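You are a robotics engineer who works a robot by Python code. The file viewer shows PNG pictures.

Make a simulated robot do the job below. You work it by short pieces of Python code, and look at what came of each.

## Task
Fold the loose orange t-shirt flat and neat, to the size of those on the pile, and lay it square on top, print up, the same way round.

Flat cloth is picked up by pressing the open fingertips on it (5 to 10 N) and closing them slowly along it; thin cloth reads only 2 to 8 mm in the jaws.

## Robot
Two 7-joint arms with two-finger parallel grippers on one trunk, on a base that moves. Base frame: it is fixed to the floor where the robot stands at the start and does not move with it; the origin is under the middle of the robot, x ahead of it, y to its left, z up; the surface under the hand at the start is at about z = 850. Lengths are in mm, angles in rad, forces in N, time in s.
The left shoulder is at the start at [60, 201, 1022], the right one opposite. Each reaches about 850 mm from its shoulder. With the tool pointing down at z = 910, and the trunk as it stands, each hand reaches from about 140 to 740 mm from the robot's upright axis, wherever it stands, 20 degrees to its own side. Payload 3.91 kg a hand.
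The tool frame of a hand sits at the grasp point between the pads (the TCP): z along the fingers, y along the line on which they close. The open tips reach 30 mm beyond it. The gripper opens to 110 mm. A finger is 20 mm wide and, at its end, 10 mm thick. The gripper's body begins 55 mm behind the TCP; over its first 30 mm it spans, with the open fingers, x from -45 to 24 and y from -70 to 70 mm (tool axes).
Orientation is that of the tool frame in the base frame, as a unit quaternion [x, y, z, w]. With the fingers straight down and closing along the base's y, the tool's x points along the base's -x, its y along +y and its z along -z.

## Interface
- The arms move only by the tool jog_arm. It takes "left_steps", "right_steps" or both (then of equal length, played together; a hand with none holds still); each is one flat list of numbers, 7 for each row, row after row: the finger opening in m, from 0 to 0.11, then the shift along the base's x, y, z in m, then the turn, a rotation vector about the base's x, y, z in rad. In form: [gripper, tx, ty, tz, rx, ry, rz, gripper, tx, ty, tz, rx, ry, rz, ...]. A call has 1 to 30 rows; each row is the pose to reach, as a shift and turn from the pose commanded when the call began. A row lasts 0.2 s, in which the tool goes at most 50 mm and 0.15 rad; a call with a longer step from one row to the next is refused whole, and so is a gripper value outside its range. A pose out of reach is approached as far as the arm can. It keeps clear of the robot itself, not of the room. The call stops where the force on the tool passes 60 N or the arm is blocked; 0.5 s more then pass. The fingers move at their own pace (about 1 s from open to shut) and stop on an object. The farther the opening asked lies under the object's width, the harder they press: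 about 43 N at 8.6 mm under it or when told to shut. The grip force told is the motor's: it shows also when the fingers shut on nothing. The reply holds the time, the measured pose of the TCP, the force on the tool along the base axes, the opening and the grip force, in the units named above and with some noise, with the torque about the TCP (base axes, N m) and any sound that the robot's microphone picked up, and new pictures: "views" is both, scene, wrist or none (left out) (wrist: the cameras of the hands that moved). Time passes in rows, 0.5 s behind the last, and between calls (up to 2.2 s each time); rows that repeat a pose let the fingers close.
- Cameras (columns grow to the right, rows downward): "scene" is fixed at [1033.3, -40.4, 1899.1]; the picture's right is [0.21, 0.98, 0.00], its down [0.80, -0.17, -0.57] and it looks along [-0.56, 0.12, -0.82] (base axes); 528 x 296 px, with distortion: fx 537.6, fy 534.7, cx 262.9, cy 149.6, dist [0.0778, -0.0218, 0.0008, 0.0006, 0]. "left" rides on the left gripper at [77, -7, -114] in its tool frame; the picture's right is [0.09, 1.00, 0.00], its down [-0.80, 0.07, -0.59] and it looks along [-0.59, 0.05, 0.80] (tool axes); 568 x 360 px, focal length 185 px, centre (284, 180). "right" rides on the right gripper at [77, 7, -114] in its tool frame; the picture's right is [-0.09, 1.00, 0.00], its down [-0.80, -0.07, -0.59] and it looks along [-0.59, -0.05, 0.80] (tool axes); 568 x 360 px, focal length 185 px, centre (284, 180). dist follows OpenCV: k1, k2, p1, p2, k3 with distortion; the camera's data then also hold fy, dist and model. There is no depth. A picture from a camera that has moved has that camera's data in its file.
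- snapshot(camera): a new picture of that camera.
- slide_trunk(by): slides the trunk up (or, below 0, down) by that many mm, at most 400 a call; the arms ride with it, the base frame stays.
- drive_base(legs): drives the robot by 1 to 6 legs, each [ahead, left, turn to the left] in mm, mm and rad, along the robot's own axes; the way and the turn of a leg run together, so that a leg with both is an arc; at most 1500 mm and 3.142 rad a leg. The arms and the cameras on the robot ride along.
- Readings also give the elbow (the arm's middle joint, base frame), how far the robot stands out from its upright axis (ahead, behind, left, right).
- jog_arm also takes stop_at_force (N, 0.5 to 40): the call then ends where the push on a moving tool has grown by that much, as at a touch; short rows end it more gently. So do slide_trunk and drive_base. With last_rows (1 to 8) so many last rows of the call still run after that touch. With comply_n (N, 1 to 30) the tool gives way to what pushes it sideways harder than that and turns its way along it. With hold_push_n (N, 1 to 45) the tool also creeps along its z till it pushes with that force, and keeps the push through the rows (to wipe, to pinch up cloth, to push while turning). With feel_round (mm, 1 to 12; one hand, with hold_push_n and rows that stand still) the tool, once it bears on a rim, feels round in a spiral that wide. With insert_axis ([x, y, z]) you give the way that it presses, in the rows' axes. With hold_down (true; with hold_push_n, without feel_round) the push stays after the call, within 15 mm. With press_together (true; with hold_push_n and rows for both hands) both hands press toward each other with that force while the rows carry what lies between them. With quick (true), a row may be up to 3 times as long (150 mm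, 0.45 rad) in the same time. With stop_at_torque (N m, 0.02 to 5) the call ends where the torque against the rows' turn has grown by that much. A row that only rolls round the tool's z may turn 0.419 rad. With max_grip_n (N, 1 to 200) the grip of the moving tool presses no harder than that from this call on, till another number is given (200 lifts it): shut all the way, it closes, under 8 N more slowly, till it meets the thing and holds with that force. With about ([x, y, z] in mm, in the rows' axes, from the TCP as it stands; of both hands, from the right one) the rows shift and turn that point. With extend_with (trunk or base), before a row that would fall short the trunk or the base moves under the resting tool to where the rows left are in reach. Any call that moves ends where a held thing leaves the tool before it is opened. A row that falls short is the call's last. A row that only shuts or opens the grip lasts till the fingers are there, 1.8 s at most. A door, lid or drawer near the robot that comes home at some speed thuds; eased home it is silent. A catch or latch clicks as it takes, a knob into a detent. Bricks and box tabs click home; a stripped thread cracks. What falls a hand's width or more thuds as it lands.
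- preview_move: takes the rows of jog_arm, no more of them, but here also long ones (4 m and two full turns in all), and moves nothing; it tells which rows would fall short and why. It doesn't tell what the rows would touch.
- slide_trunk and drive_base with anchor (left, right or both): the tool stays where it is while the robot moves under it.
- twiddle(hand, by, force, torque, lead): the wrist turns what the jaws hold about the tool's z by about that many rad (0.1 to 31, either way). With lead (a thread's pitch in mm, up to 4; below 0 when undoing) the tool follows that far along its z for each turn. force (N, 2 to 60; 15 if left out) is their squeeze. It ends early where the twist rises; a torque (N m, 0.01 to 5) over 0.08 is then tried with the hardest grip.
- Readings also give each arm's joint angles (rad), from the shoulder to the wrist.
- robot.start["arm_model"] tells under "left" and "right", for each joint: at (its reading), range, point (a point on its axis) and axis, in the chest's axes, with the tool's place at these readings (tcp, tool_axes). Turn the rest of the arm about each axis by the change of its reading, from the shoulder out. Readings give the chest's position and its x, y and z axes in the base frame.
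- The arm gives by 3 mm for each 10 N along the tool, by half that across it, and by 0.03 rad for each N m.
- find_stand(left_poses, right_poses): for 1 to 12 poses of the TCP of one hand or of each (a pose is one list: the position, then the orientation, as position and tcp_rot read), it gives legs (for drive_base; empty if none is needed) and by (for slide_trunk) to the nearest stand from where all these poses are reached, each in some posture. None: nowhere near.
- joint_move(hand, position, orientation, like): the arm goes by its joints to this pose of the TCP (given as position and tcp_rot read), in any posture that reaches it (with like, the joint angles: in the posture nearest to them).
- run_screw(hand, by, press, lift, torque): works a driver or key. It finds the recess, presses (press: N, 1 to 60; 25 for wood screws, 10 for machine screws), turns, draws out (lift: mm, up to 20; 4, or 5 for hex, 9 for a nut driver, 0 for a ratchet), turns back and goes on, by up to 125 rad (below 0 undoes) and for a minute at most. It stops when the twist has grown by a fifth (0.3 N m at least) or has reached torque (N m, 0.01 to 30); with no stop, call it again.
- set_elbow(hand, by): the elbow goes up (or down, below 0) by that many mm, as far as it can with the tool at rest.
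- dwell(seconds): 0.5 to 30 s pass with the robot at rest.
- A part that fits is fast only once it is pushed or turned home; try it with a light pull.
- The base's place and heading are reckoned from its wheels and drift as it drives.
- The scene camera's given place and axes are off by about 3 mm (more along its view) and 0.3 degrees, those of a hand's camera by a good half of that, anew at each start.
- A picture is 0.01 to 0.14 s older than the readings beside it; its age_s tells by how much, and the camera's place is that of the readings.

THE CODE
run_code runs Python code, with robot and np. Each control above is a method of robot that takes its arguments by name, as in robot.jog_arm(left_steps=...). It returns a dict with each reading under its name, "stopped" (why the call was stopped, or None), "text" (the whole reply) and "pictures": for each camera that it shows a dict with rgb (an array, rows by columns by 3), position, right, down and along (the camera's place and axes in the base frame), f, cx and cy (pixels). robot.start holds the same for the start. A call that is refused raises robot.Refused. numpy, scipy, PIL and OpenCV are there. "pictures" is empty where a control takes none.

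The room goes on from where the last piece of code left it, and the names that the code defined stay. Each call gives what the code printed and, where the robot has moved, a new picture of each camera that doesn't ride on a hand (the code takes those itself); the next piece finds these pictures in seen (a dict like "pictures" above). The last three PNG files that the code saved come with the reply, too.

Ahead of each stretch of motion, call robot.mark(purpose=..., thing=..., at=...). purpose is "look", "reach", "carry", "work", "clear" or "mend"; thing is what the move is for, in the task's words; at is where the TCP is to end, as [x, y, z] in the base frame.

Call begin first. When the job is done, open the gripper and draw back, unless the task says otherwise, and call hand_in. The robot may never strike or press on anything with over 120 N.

Request:
begin()

```text
The code runs in /workdir/runs/start0.
clock: 0.0
left_position: [377.3, 304.8, 1085.6]
left_tcp_rot: [0.001, 1.0, 0.001, -0.001]
left_contact_force: [0.0, 0.0, 0.0]
left_ft_torque: [0.0, 0.0, 0.0]
left_finger_gap: 110.2
left_grasp_force: 0.1
left_joint angles: [0.012, 0.024, 0.0, 1.707, -0.356, 1.417, 0.044]
left_elbow: [68.0, 317.0, 1339.0]
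right_position: [368.4, -80.2, 1190.6]
right_tcp_rot: [0.0, 1.0, 0.0, -0.001]
right_contact_force: [0.0, 0.0, 0.0]
right_ft_torque: [0.0, 0.0, 0.0]
right_finger_gap: 110.2
right_grasp_force: 0.0
right_joint angles: [-0.518, 0.241, 0.19, 1.393, -0.312, 1.74, 0.691]
right_elbow: [130.0, -277.0, 1344.0]
trunk travel left (down, up): [-466.0, 124.0]
robot x, y, heading: [3.5, -0.2, -0.001]
stands out: [420.0, 290.0, 380.0, 360.0]
chest position: [1.3, 0.4, 1021.6]
chest axes: [[1.0, 0.0, -0.0012], [0.0, 1.0, -0.0004], [0.0012, 0.0004, 1.0]]
at 0 s; pictures: scene
```

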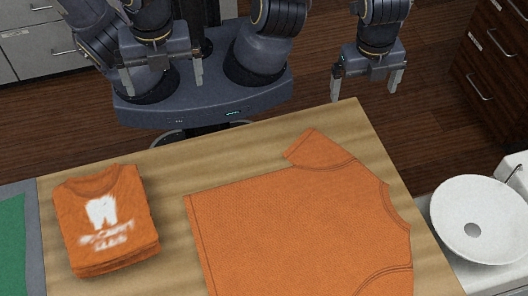

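```python
import cv2, pickle
from PIL import Image
print(robot.start.keys())
P={}
for c in ['scene','left','right']:
    r=robot.snapshot(camera=c)
    p=r['pictures'][c]; P[c]=p
    print({k:v for k,v in p.items() if k!='rgb'})
    Image.fromarray(p['rgb']).resize((p['rgb'].shape[1]*3,p['rgb'].shape[0]*3),Image.LANCZOS).save(f'{c}0.png')
print(robot.start['arm_model'])
```

```text
dict_keys(['stopped', 'text', 'clock', 'left_position', 'left_tcp_rot', 'left_contact_force', 'left_ft_torque', 'left_finger_gap', 'left_grasp_force', 'left_joint angles', 'left_elbow', 'right_position', 'right_tcp_rot', 'right_contact_force', 'right_ft_torque', 'right_finger_gap', 'right_grasp_force', 'right_joint angles', 'right_elbow', 'trunk travel left (down, up)', 'robot x, y, heading', 'stands out', 'chest position', 'chest axes', 'pictures', 'arm_model'])
{'position': array([1033.3,  -40.4, 1899.1]), 'right': array([0.2074, 0.9783, 0.    ]), 'down': array([ 0.8028, -0.1702, -0.5715]), 'along': array([-0.559 ,  0.1185, -0.8206]), 'f': 537.6, 'cx': 262.9, 'cy': 149.6, 'fy': 534.7, 'dist': array([ 0.0778, -0.0218,  0.0008,  0.0006,  0.    ]), 'model': 'radial', 'age_s': 0.058}
{'position': array([ 300.5,  298.5, 1200.1]), 'right': array([-0.0858,  0.9963,  0.0019]), 'down': array([0.8014, 0.0679, 0.5943]), 'along': array([ 0.592 ,  0.0526, -0.8043]), 'f': 184.7, 'cx': 284.0, 'cy': 180.0, 'age_s': 0.025}
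{'position': array([ 290. ,  -73.8, 1304.9]), 'right': array([ 8.90e-02,  9.96e-01, -3.00e-04]), 'down': array([ 0.8012, -0.0713,  0.594 ]), 'along': array([ 0.5917, -0.0531, -0.8044]), 'f': 184.7, 'cx': 284.0, 'cy': 180.0, 'age_s': 0.048}
{'left': {'at': [0.01204, 0.02356, -0.00017, 1.70641, -0.3564, 1.41721, 0.04276], 'range': [[-2.25147, 2.25147], [-1.46608, 2.05949], [-2.56563, 2.56563], [0.03491, 2.6529], [-2.86234, 2.86234], [-2.00713, 2.00713], [-3.00197, 3.00197]], 'point': [[58.9, 145.8, -150.8], [58.7, 201.0, 0.4], [61.0, 235.7, 95.6], [66.3, 316.8, 317.8], [164.9, 312.5, 302.7], [374.4, 303.4, 270.4], [374.5, 303.5, 200.4]], 'axis': [[-0.0012, 0.3425, 0.9395], [-0.0116, 0.9395, -0.3425], [-0.0224, -0.3427, -0.9392], [-0.0117, 0.9395, -0.3425], [-0.9875, 0.043, 0.1519], [0.0439, 0.999, 0.0025], [-0.0012, -0.0024, 1.0]], 'slides': [False, False, False, False, False, False, False], 'tcp': [374.7, 303.9, 65.4], 'tool_axes': [[-1.0, 0.0012, -0.0012], [0.0011, 1.0, 0.0024], [0.0012, 0.0024, -1.0]]}, 'right': {'at': [-0.51784, 0.24051, 0.19042, 1.39207, -0.31311, 1.73974, 0.69045], 'range': [[-2.25147, 2.25147], [-1.46608, 2.05949], [-2.56563, 2.56563], [0.03491, 2.6529], [-2.86234, 2.86234], [-2.00713, 2.00713], [-3.00197, 3.00197]], 'point': [[58.9, -146.6, -151.0], [58.7, -201.9, 0.2], [79.6, -224.4, 96.8], [128.3, -277.1, 322.3], [204.1, -214.5, 339.2], [365.4, -81.3, 375.1], [365.4, -81.3, 305.1]], 'axis': [[0.0012, 0.3433, -0.9392], [-0.4953, 0.8161, 0.2977], [0.2057, -0.2227, 0.9529], [-0.6461, 0.7004, 0.3032], [0.7599, 0.6277, 0.1691], [-0.6368, 0.771, -0.0005], [0.0011, 0.0003, -1.0]], 'slides': [False, False, False, False, False, False, False], 'tcp': [365.6, -81.2, 170.1], 'tool_axes': [[-1.0, 0.0, -0.0011], [0.0, 1.0, 0.0003], [0.0011, 0.0003, -1.0]]}}
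at 0 s; pictures: scene0.png, left0.png, right0.png
```

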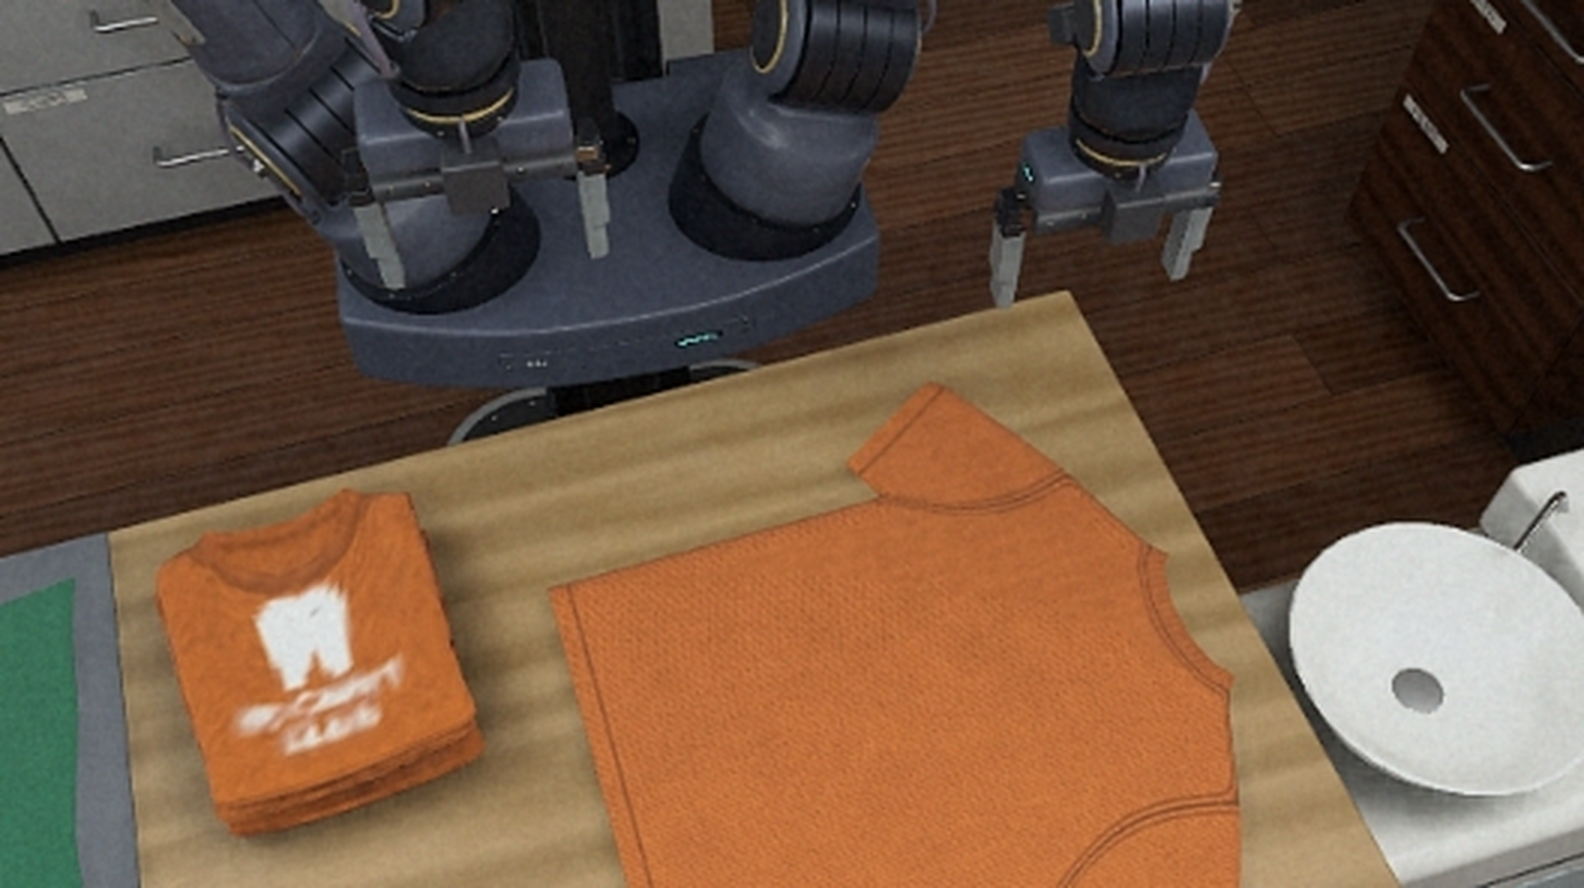

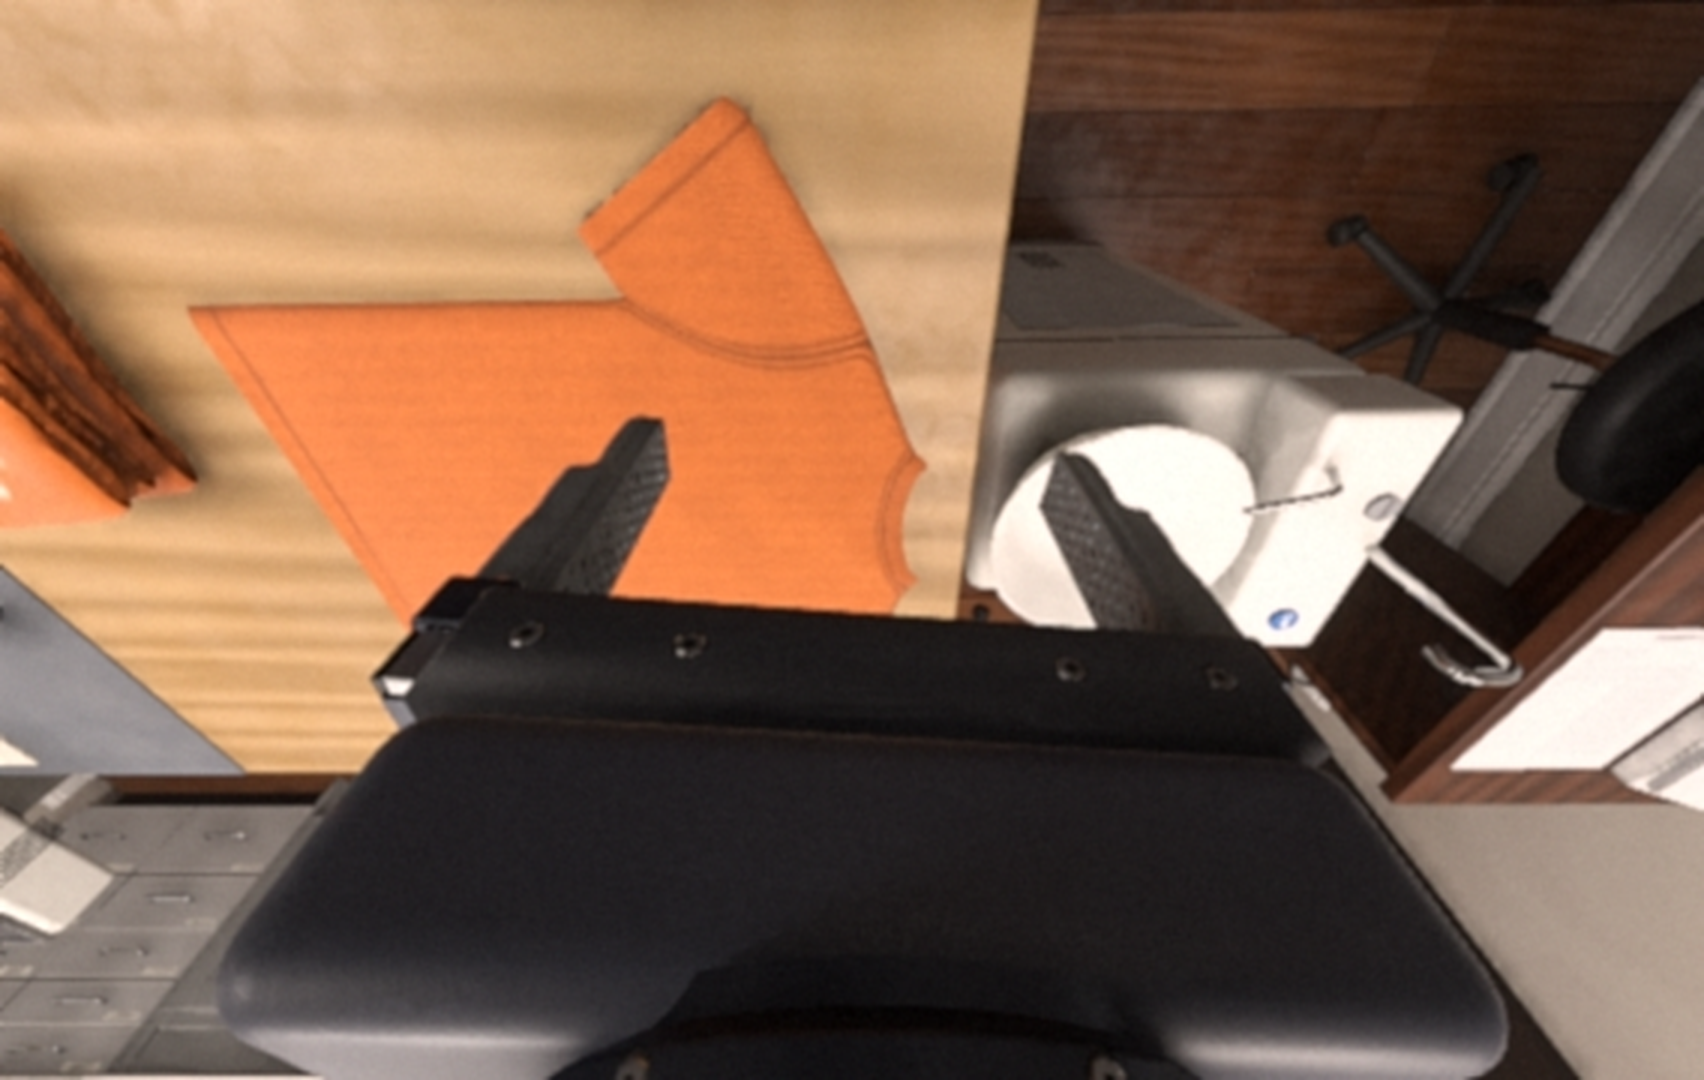

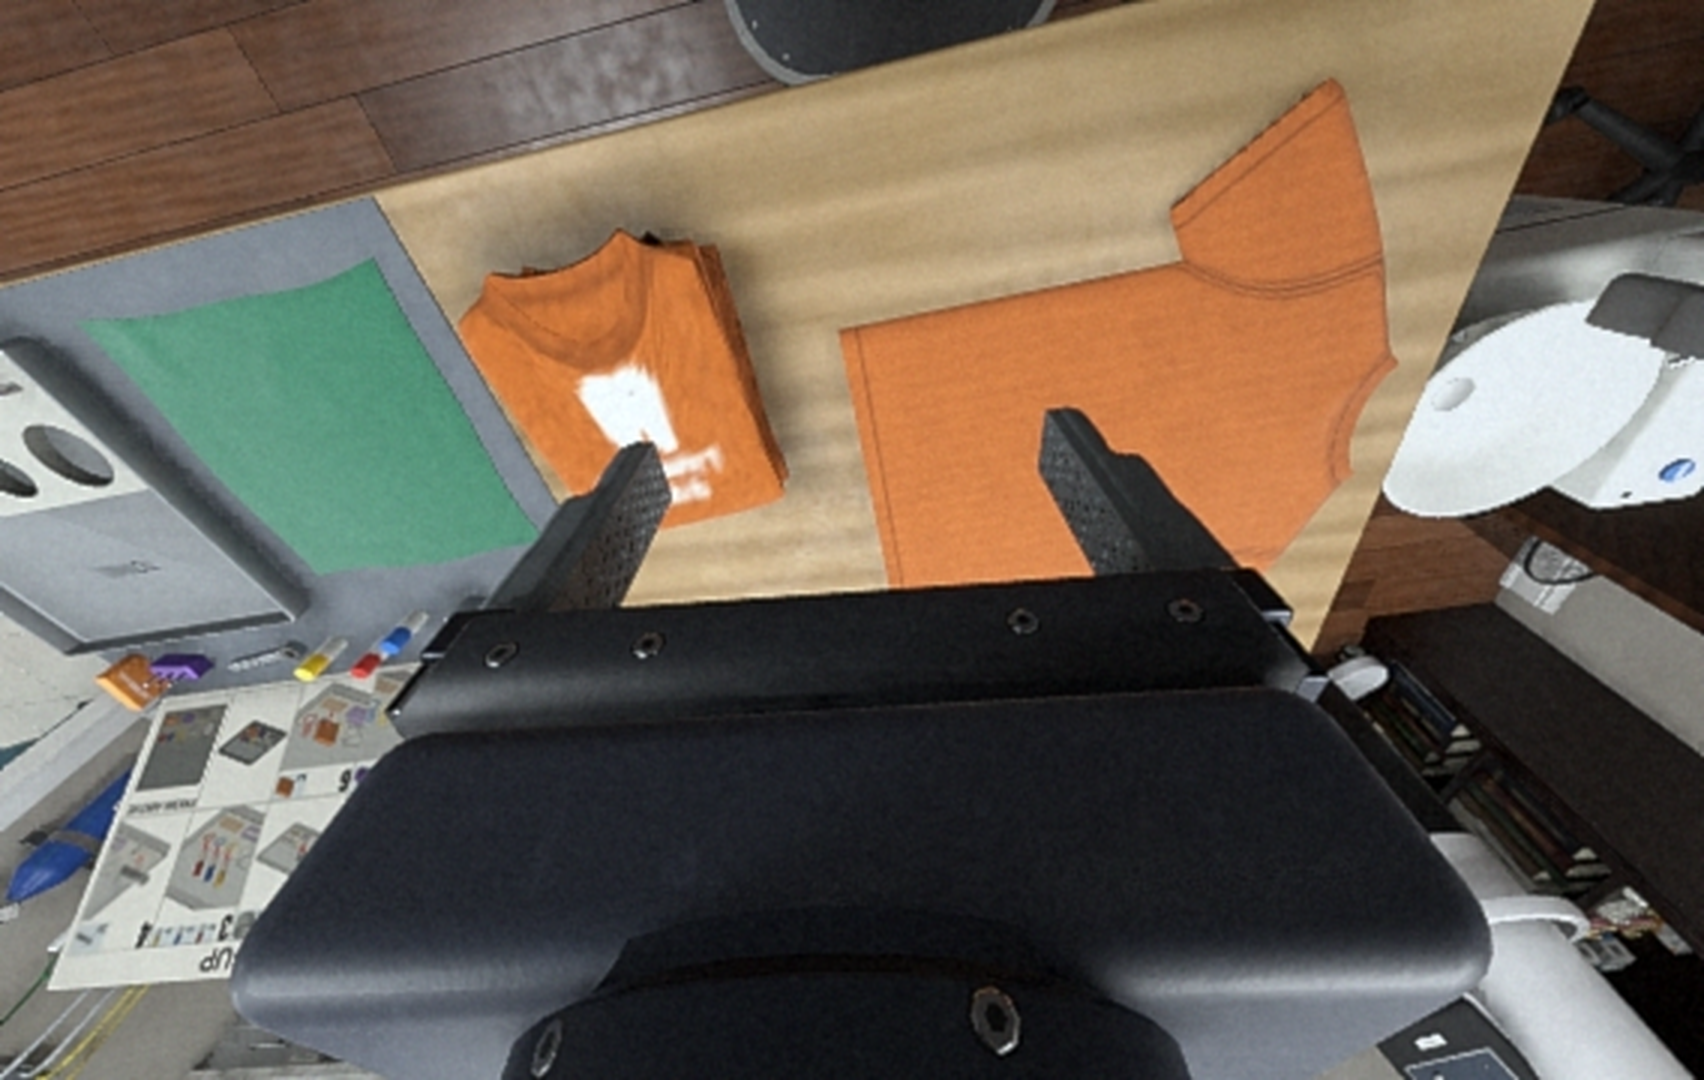

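```python
def proj(p,X):
    X=np.asarray(X,float); d=X-p['position']
    z=d@p['along']; x=(d@p['right'])/z; y=(d@p['down'])/z
    if 'dist' in p:
        k1,k2,p1,p2,k3=p['dist']; r2=x*x+y*y; g=1+k1*r2+k2*r2**2+k3*r2**3
        x,y=x*g+2*p1*x*y+p2*(r2+2*x*x), y*g+p1*(r2+2*y*y)+2*p2*x*y
    u=p['f']*x+p['cx']; v=p.get('fy',p['f'])*y+p['cy']
    u=np.where(z>1,u,-1e4)
    return np.stack([u,v],-1)
def ray(p,u,v):
    if 'dist' in p:
        K=np.array([[p['f'],0,p['cx']],[0,p['fy'],p['cy']],[0,0,1.]])
        x,y=cv2.undistortPoints(np.array([[[u,v]]],float),K,np.array(p['dist']))[0,0]
    else: x,y=(u-p['cx'])/p['f'],(v-p['cy'])/p['f']
    d=p['along']+x*p['right']+y*p['down']; return d/np.linalg.norm(d)
def unp(p,u,v,z=850):
    d=ray(p,u,v); return p['position']+d*(z-p['position'][2])/d[2]
def tri(obs):
    A=np.zeros((3,3));b=np.zeros(3)
    for p,u,v in obs:
        d=ray(p,u,v);M=np.eye(3)-np.outer(d,d);A+=M;b+=M@p['position']
    X=np.linalg.solve(A,b)
    return X.round(1),[ (proj(p,X)-[u,v]).round(1) for p,u,v in obs]
def ortho(p,name=None,z=850,xr=(150,950),yr=(-500,450),s=1.6,grid=50,marks=()):
    # picture: columns = +y, rows = +x
    xs=np.arange(xr[0],xr[1],1/s); ys=np.arange(yr[0],yr[1],1/s)
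    Y,X=np.meshgrid(ys,xs); W=np.stack([X,Y,np.full_like(X,z)],-1)
    uv=proj(p,W).astype(np.float32)
    im=cv2.remap(p['rgb'],uv[...,0],uv[...,1],cv2.INTER_CUBIC).copy()
    if grid:
        ov=im.copy()
        for x in range(int(np.ceil(xr[0]/grid)*grid),int(xr[1]),grid):
            r=int(round((x-xr[0])*s)); cv2.line(ov,(0,r),(im.shape[1],r),(0,255,255),1); cv2.putText(im,str(x),(2,r-2),0,0.45,(255,255,255),1);cv2.putText(ov,str(x),(2,r-2),0,0.45,(255,255,255),1)
        for y in range(int(np.ceil(yr[0]/grid)*grid),int(yr[1]),grid):
            c=int(round((y-yr[0])*s)); cv2.line(ov,(c,0),(c,im.shape[0]),(0,255,255),1); cv2.putText(im,str(y),(c+2,12),0,0.45,(255,255,255),1);cv2.putText(ov,str(y),(c+2,12),0,0.45,(255,255,255),1)
        im=cv2.addWeighted(im,0.7,ov,0.3,0)
    for m in marks:
        cv2.circle(im,(int(round((m[1]-yr[0])*s)),int(round((m[0]-xr[0])*s))),4,(0,0,255),1)
    if name: Image.fromarray(im).save(name)
    return im
for c in P: ortho(P[c],f'o_{c}.png')
```

```text
at 0 s; pictures: o_scene.png, o_left.png, o_right.png
```

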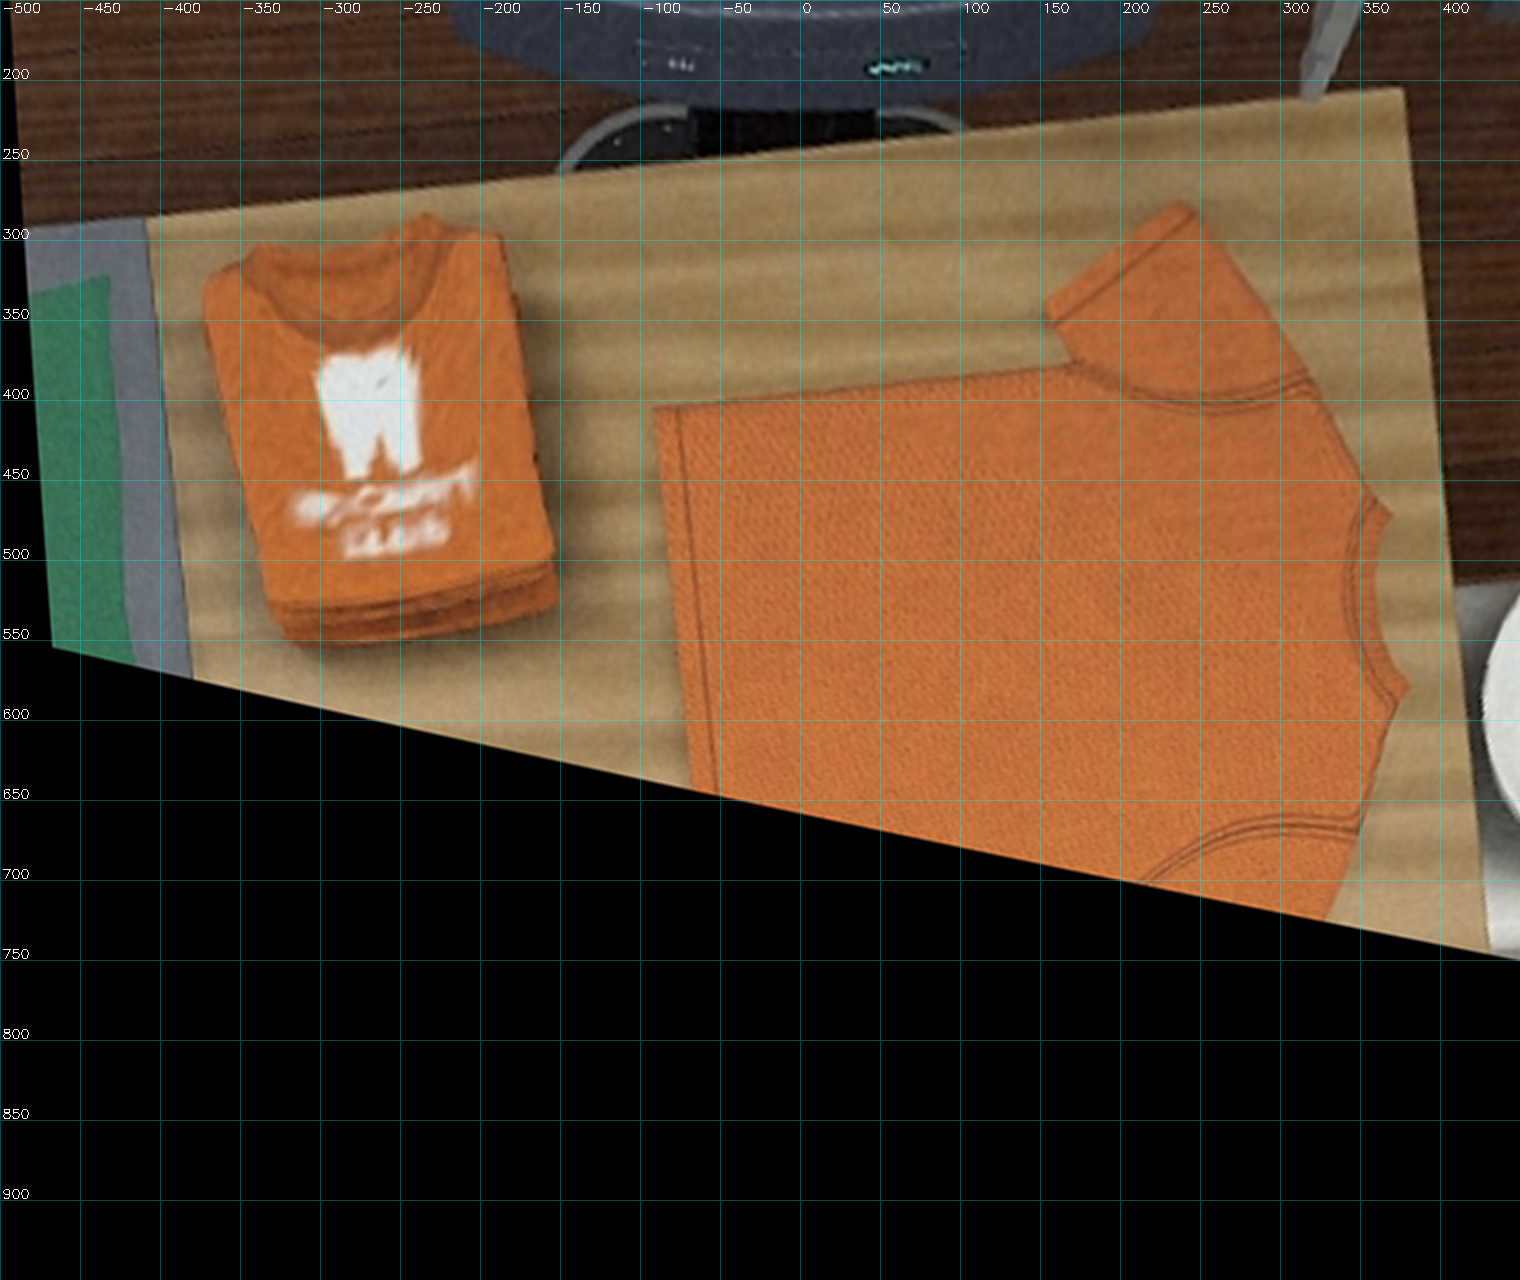

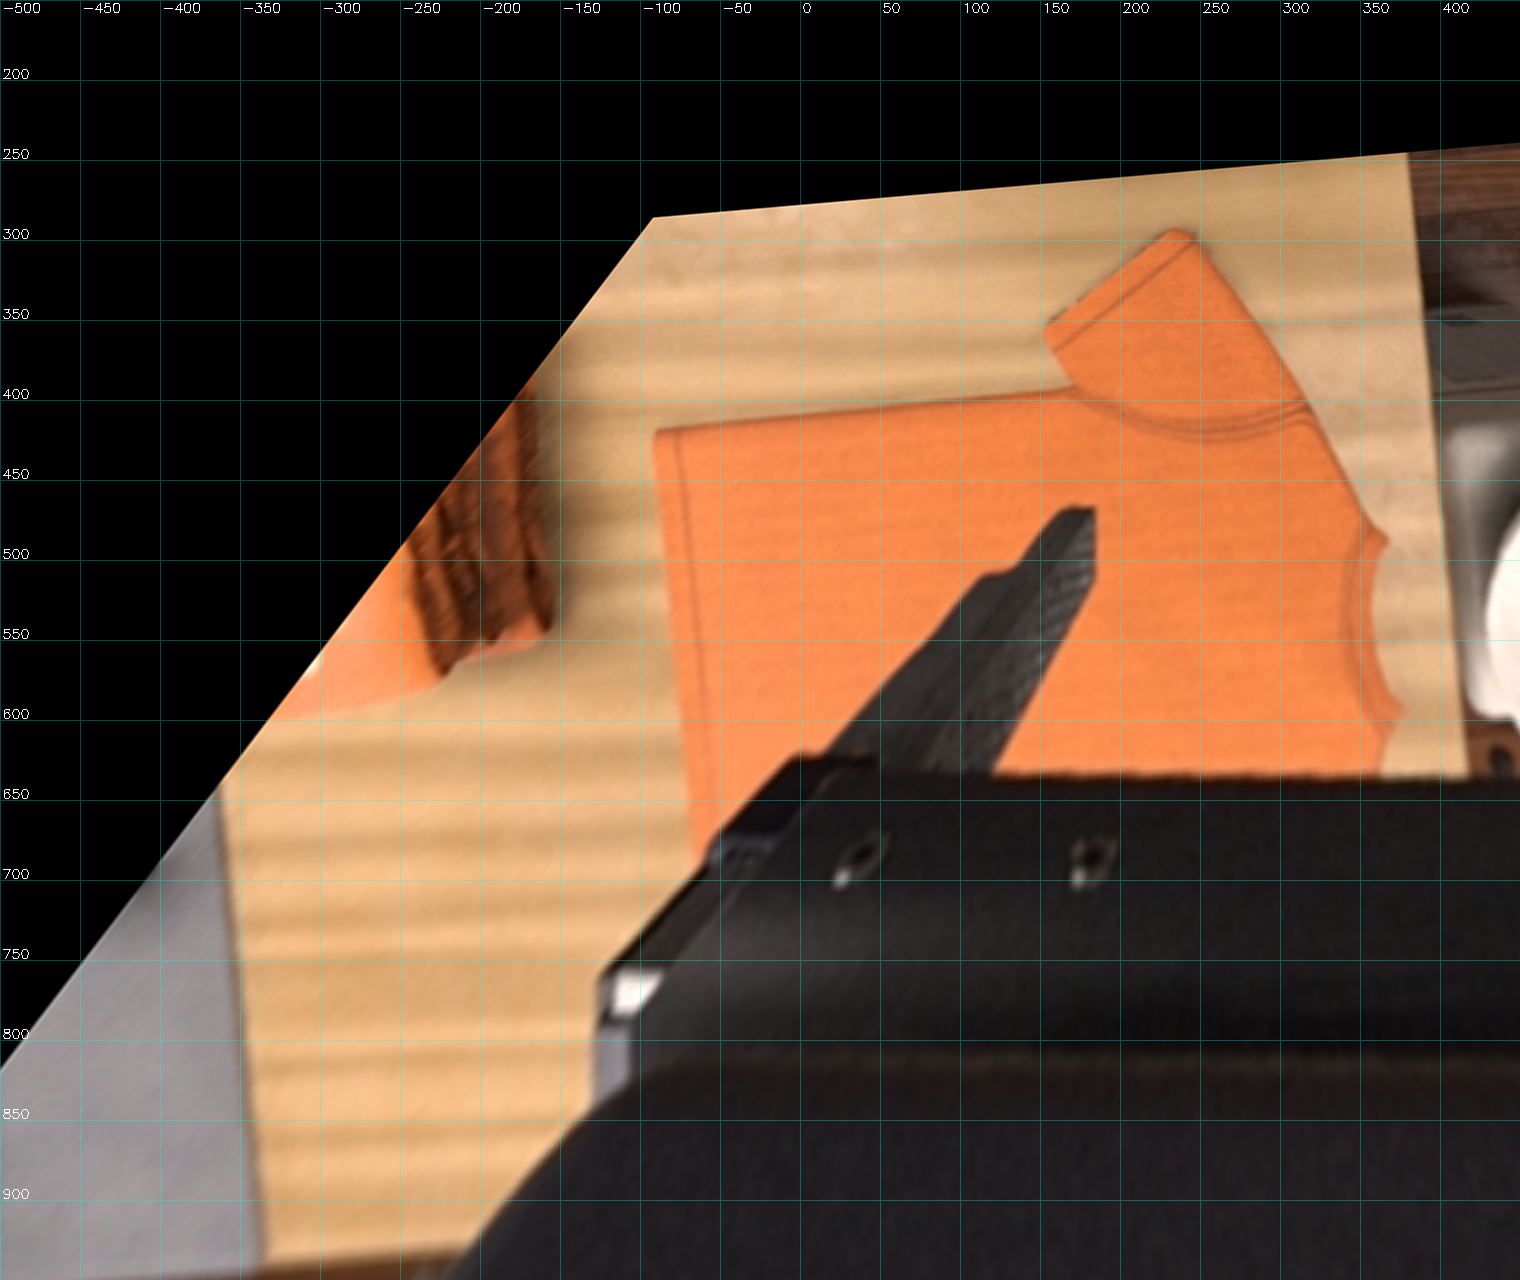

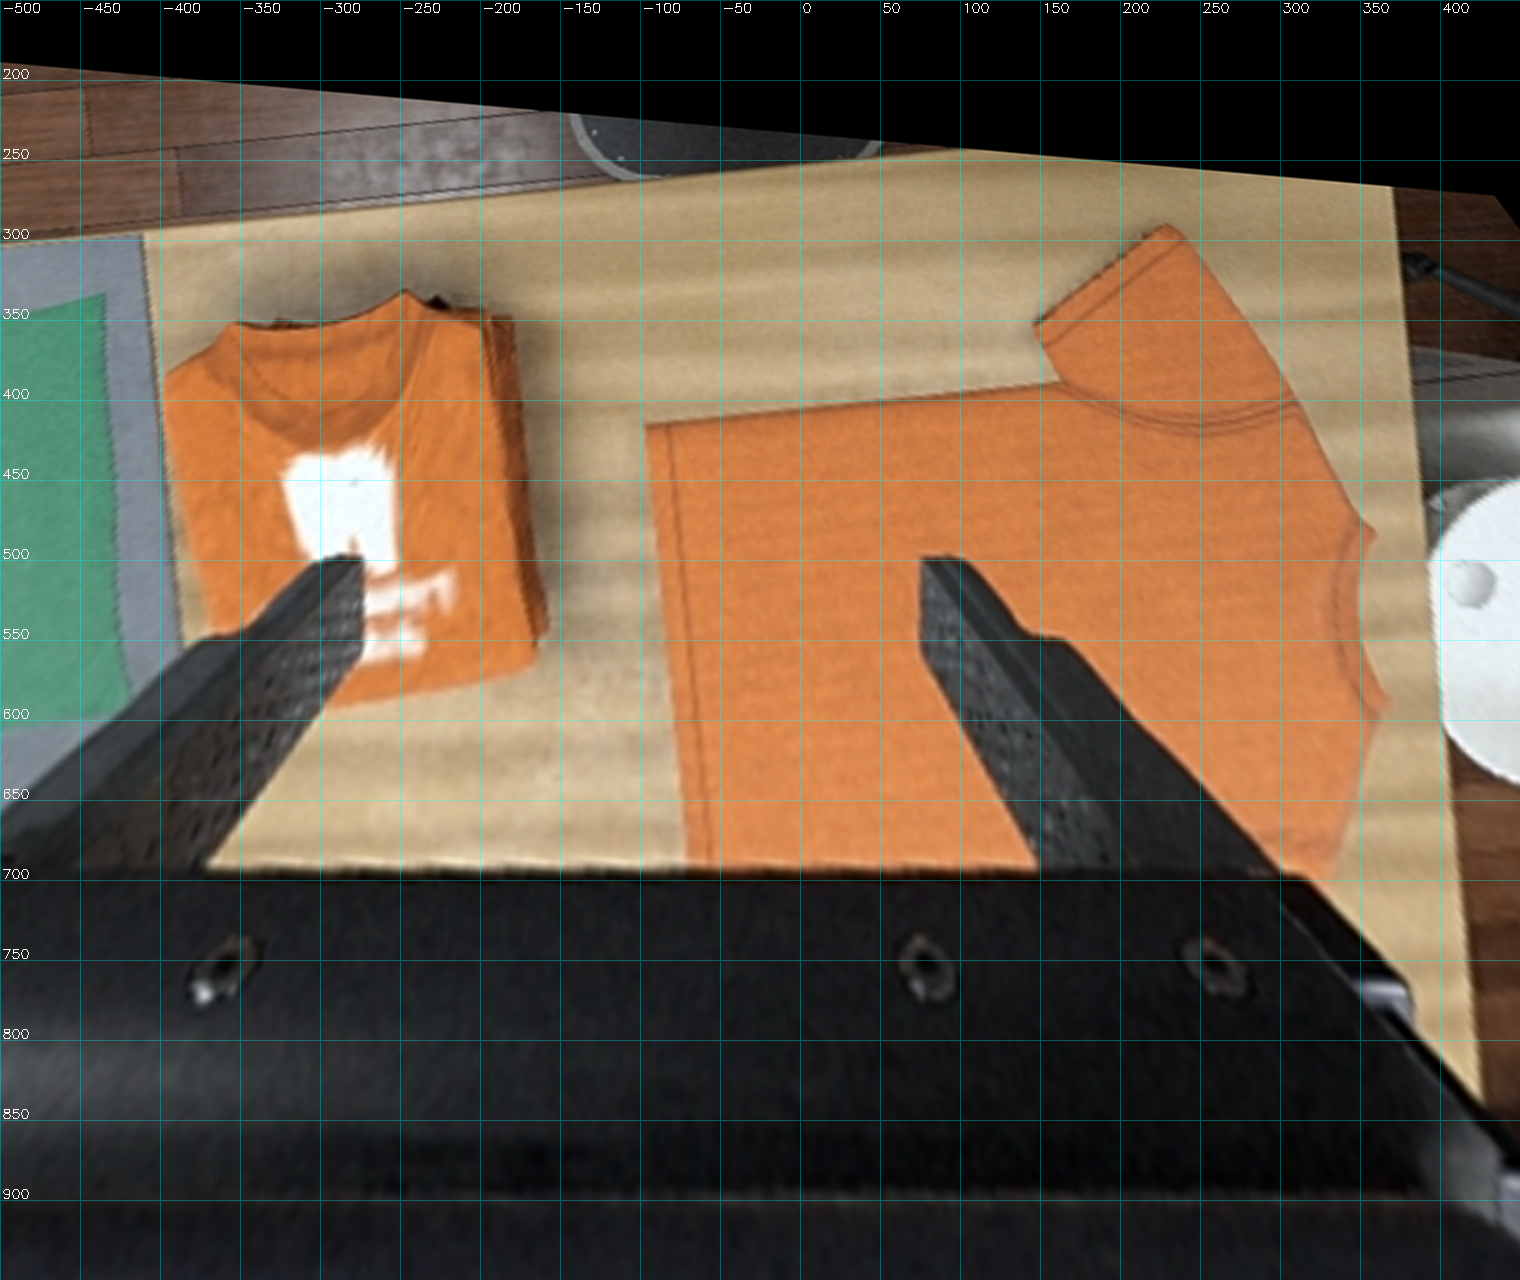

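```python
def q3(c,u,v): return (P[c],(u+.5)/3-.5,(v+.5)/3-.5)
L={'hem':[('scene',550,590),('left',189,309),('right',839,331)],
'colN':[('scene',1167,555),('left',927,466),('right',1397,360)],
'colF':[('scene',1233,683),('left',916,582),('right',1352,473)],
'slv':[('scene',935,382),('left',724,97),('right',1333,78)],
'slv2':[('scene',848,463),('left',579,231),('right',1171,209)],
'pit':[('scene',880,497),('left',625,298),('right',1182,262)],
'pc1':[('scene',345,490),('right',620,230)],
'pc2':[('scene',205,535),('right',492,274)],
'tooth':[('scene',331,634),('right',632,394)],
'tabcorner':[('scene',107,532),('right',373,196)],
'green':[('scene',75,577),('right',374,258)],
'pilecorner':[('scene',474,716),('right',782,494),('left',128,508)],
'pilebot':[('scene',484,750),('right',789,472),('left',196,483)],
}
for k,o in L.items():
    obs=[q3(*a) for a in o]
    print(k,tri(obs), 'LR',tri(obs[1:])[0] if len(obs)==3 else '')
def crop(p,box,s,name):
    im=Image.fromarray(p['rgb']).crop(box); im.resize((im.width*s,im.height*s),Image.LANCZOS).save(name)
crop(P['scene'],(30,150,190,296),7,'a.png');crop(P['right'],(140,60,290,190),7,'b.png');crop(P['left'],(0,60,100,190),7,'c.png')
```

```text
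hem (array([415. , -91.3, 854.4]), [array([-0.2,  2.2]), array([-5.1, -2.2]), array([ 2.1, -0.2])]) LR [420.1 -96.7 843.1]
colN (array([480.2, 364. , 854.7]), [array([-0.8,  2.1]), array([-1.3, -2.1]), array([4. , 0.5])]) LR [488.2 369.4 840.4]
colF (array([588.5, 374. , 853.2]), [array([-1. ,  1.6]), array([-0.7, -1.5]), array([2.8, 0.8])]) LR [595.8 377.2 844.1]
slv (array([288.9, 234.1, 856.5]), [array([-1.3,  2.7]), array([-1.3, -3.2]), array([ 4.8, -1.1])]) LR [290.9 233.7 844.7]
slv2 (array([352.5, 149.8, 856.8]), [array([-0.2,  2.7]), array([-3.3, -3.2]), array([ 3.4, -0.5])]) LR [356.6 149.1 844.4]
pit (array([387.1, 167.8, 854.2]), [array([0. , 2.7]), array([-3.2, -2.1]), array([ 3.5, -1. ])]) LR [392.5 167.9 840.6]
pc1 (array([ 326.5, -223.5,  909.2]), [array([-0.2, -0. ]), array([0.3, 0. ])]) LR 
pc2 (array([ 343.6, -321. ,  905. ]), [array([0.9, 0.4]), array([-1.3, -0.2])]) LR 
tooth (array([ 436. , -248. ,  898.9]), [array([-3.7, -0.6]), array([3.5, 0.1])]) LR 
tabcorner (array([ 295.4, -404.3,  861.8]), [array([0.6, 0.3]), array([-0.9, -0.2])]) LR 
green (array([ 331.6, -425.1,  863.5]), [array([0.5, 0.3]), array([-0.8, -0.2])]) LR 
pilecorner (array([ 529.9, -150.5,  903.9]), [array([-0.4,  2.1]), array([ 2. , -0.3]), array([-4.8, -1. ])]) LR [ 538.1 -157.9  893.3]
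pilebot (array([ 534.8, -150.1,  861.2]), [array([-0. ,  1.8]), array([1.6, 0.4]), array([-3.8, -1.7])]) LR [ 541.8 -155.9  851.5]
at 0 s; pictures: a.png, b.png, c.png
```

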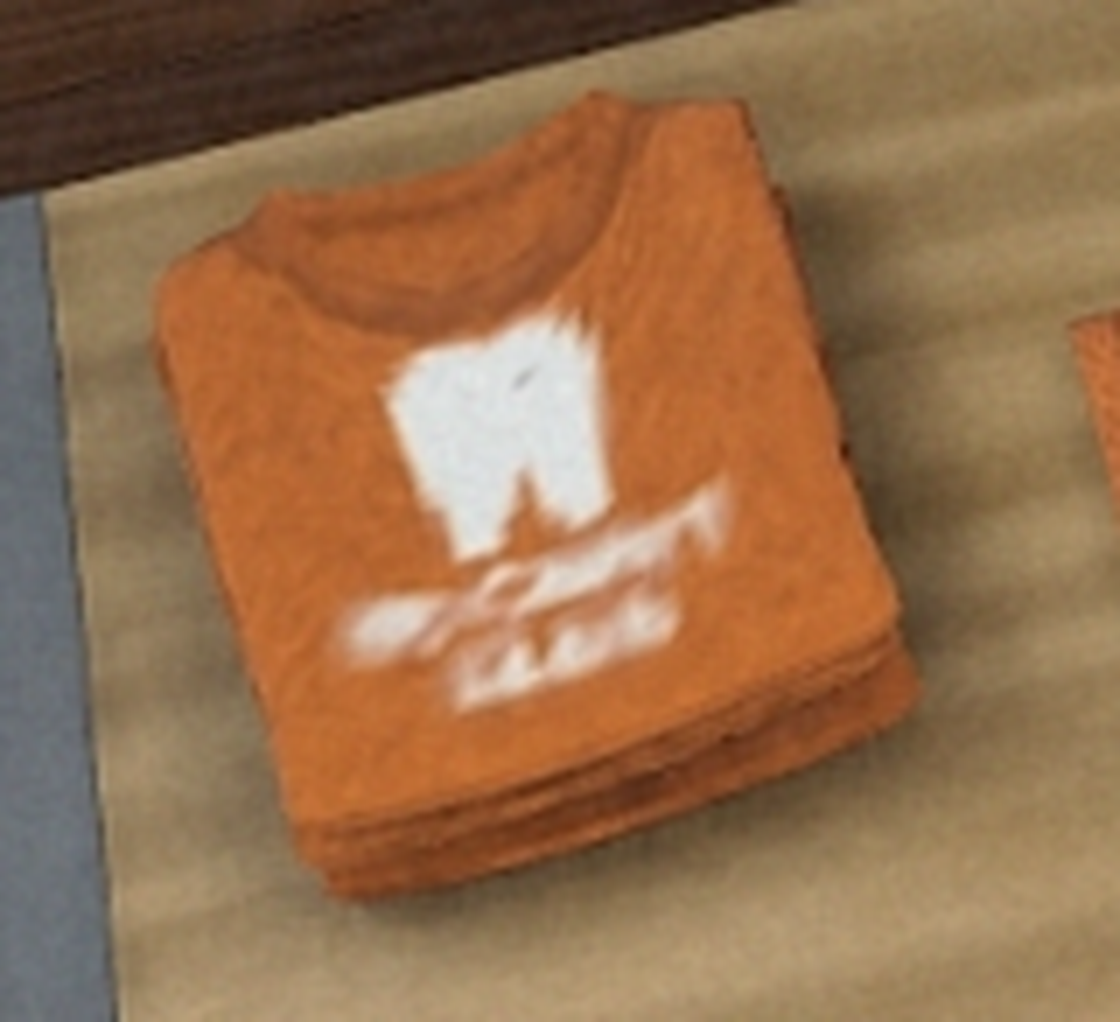

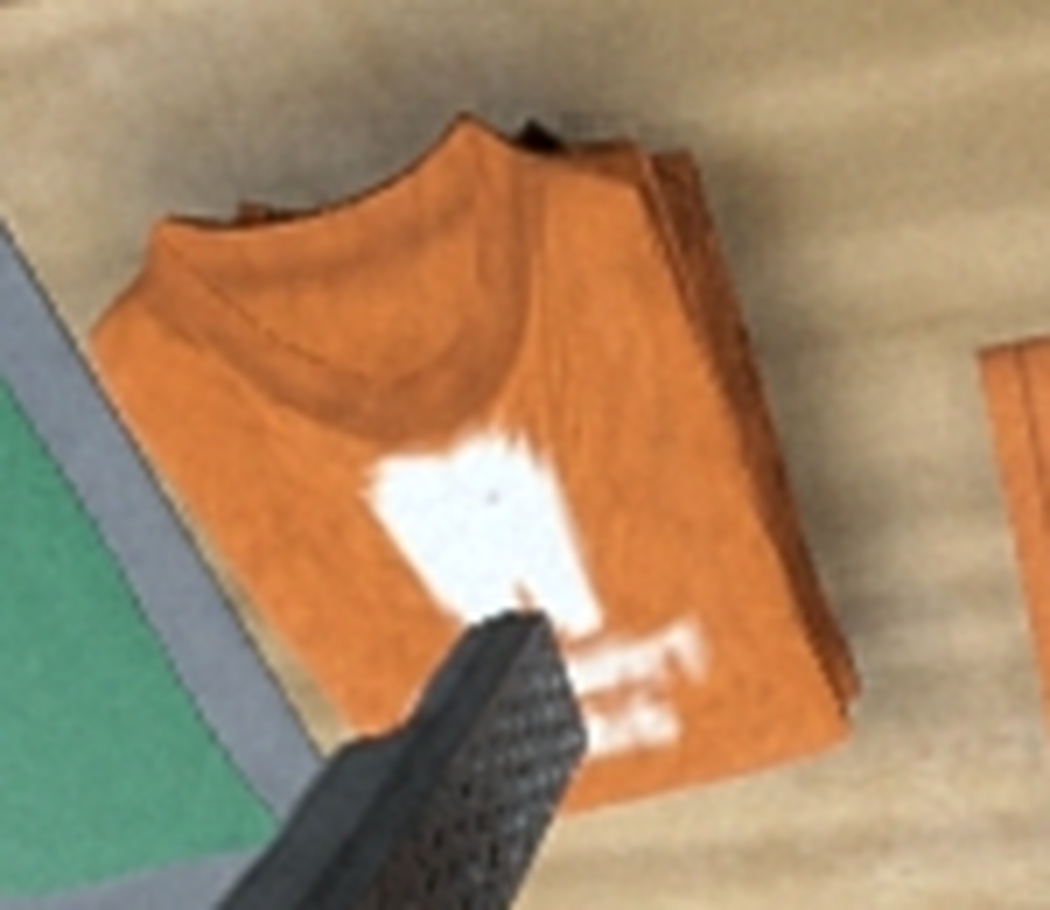

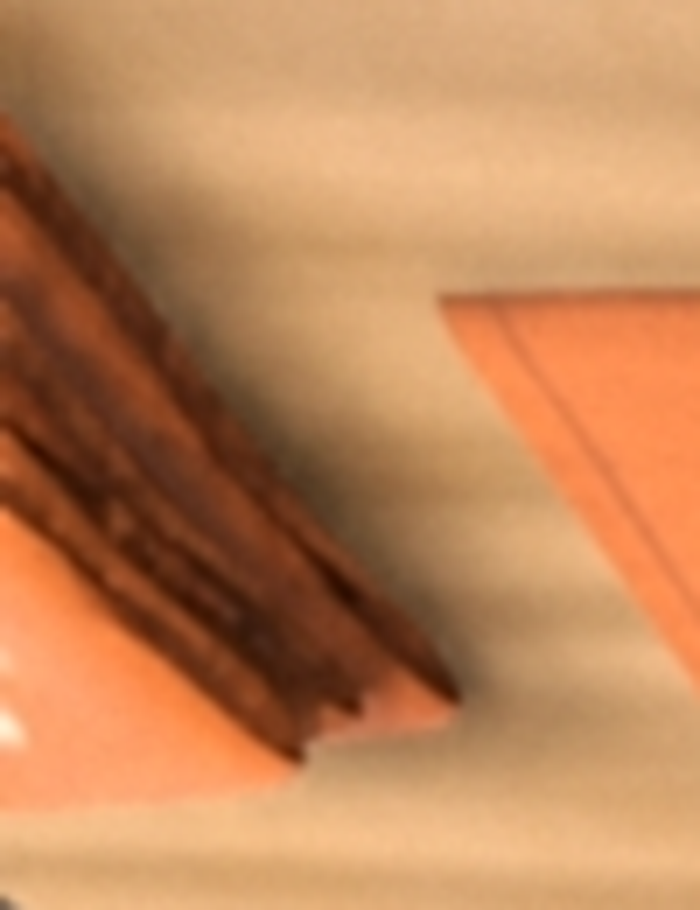

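```python
from scipy.spatial.transform import Rotation as Rot
S=robot.snapshot(camera='scene')
# average several scene pictures against the grain
def avg(cam,n=5):
    ps=[robot.snapshot(camera=cam)['pictures'][cam] for _ in range(n)]
    p=dict(ps[-1]); p['rgb']=np.mean([q['rgb'] for q in ps],0).round().astype(np.uint8); return p
P['scene']=avg('scene')
def tips(S,h):
    R=Rot.from_quat(S[h+'_tcp_rot']).as_matrix(); p=np.array(S[h+'_position']); g=S[h+'_finger_gap']/2
    return [p+R@np.array([x,s*(g+t),30]) for s in(-1,1) for x in(-10,10) for t in (0,10)]
def overlay(p,pts,box,s,name):
    im=Image.fromarray(p['rgb']).crop(box); im=np.array(im.resize((im.width*s,im.height*s),Image.BICUBIC))
    for X in pts:
        u,v=proj(p,X); cv2.circle(im,(int((u-box[0]+.5)*s),int((v-box[1]+.5)*s)),2,(255,0,0),-1)
    Image.fromarray(im).save(name)
overlay(P['scene'],tips(S,'left'),(320,50,420,115),10,'a.png')
overlay(P['scene'],tips(S,'right'),(110,45,215,110),10,'b.png')
a=ortho(P['scene'],None,z=902,xr=(290,610),yr=(-400,-100),s=2.5,grid=25);b=ortho(P['right'],None,z=902,xr=(290,610),yr=(-400,-100),s=2.5,grid=25)
Image.fromarray(np.hstack([a,b])).save('c.png')
```

```text
Traceback (most recent call last):
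  File "code4", line 17, in <module>
    overlay(P['scene'],tips(S,'left'),(320,50,420,115),10,'a.png')
                       ~~~~^^^^^^^^^^
  File "code4", line 10, in tips
    R=Rot.from_quat(S[h+'_tcp_rot']).as_matrix(); p=np.array(S[h+'_position']); g=S[h+'_finger_gap']/2
                    ~^^^^^^^^^^^^^^
KeyError: 'left_tcp_rot'
at 0 s; pictures: none, as the robot has not moved
```

```python
S=robot.start
overlay(P['scene'],tips(S,'left'),(320,50,420,115),10,'a.png')
overlay(P['scene'],tips(S,'right'),(110,45,215,110),10,'b.png')
a=ortho(P['scene'],None,z=902,xr=(290,610),yr=(-400,-100),s=2.5,grid=25);b=ortho(P['right'],None,z=902,xr=(290,610),yr=(-400,-100),s=2.5,grid=25)
Image.fromarray(np.hstack([a,b])).save('c.png')
```

```text
at 0 s; pictures: a.png, b.png, c.png
```

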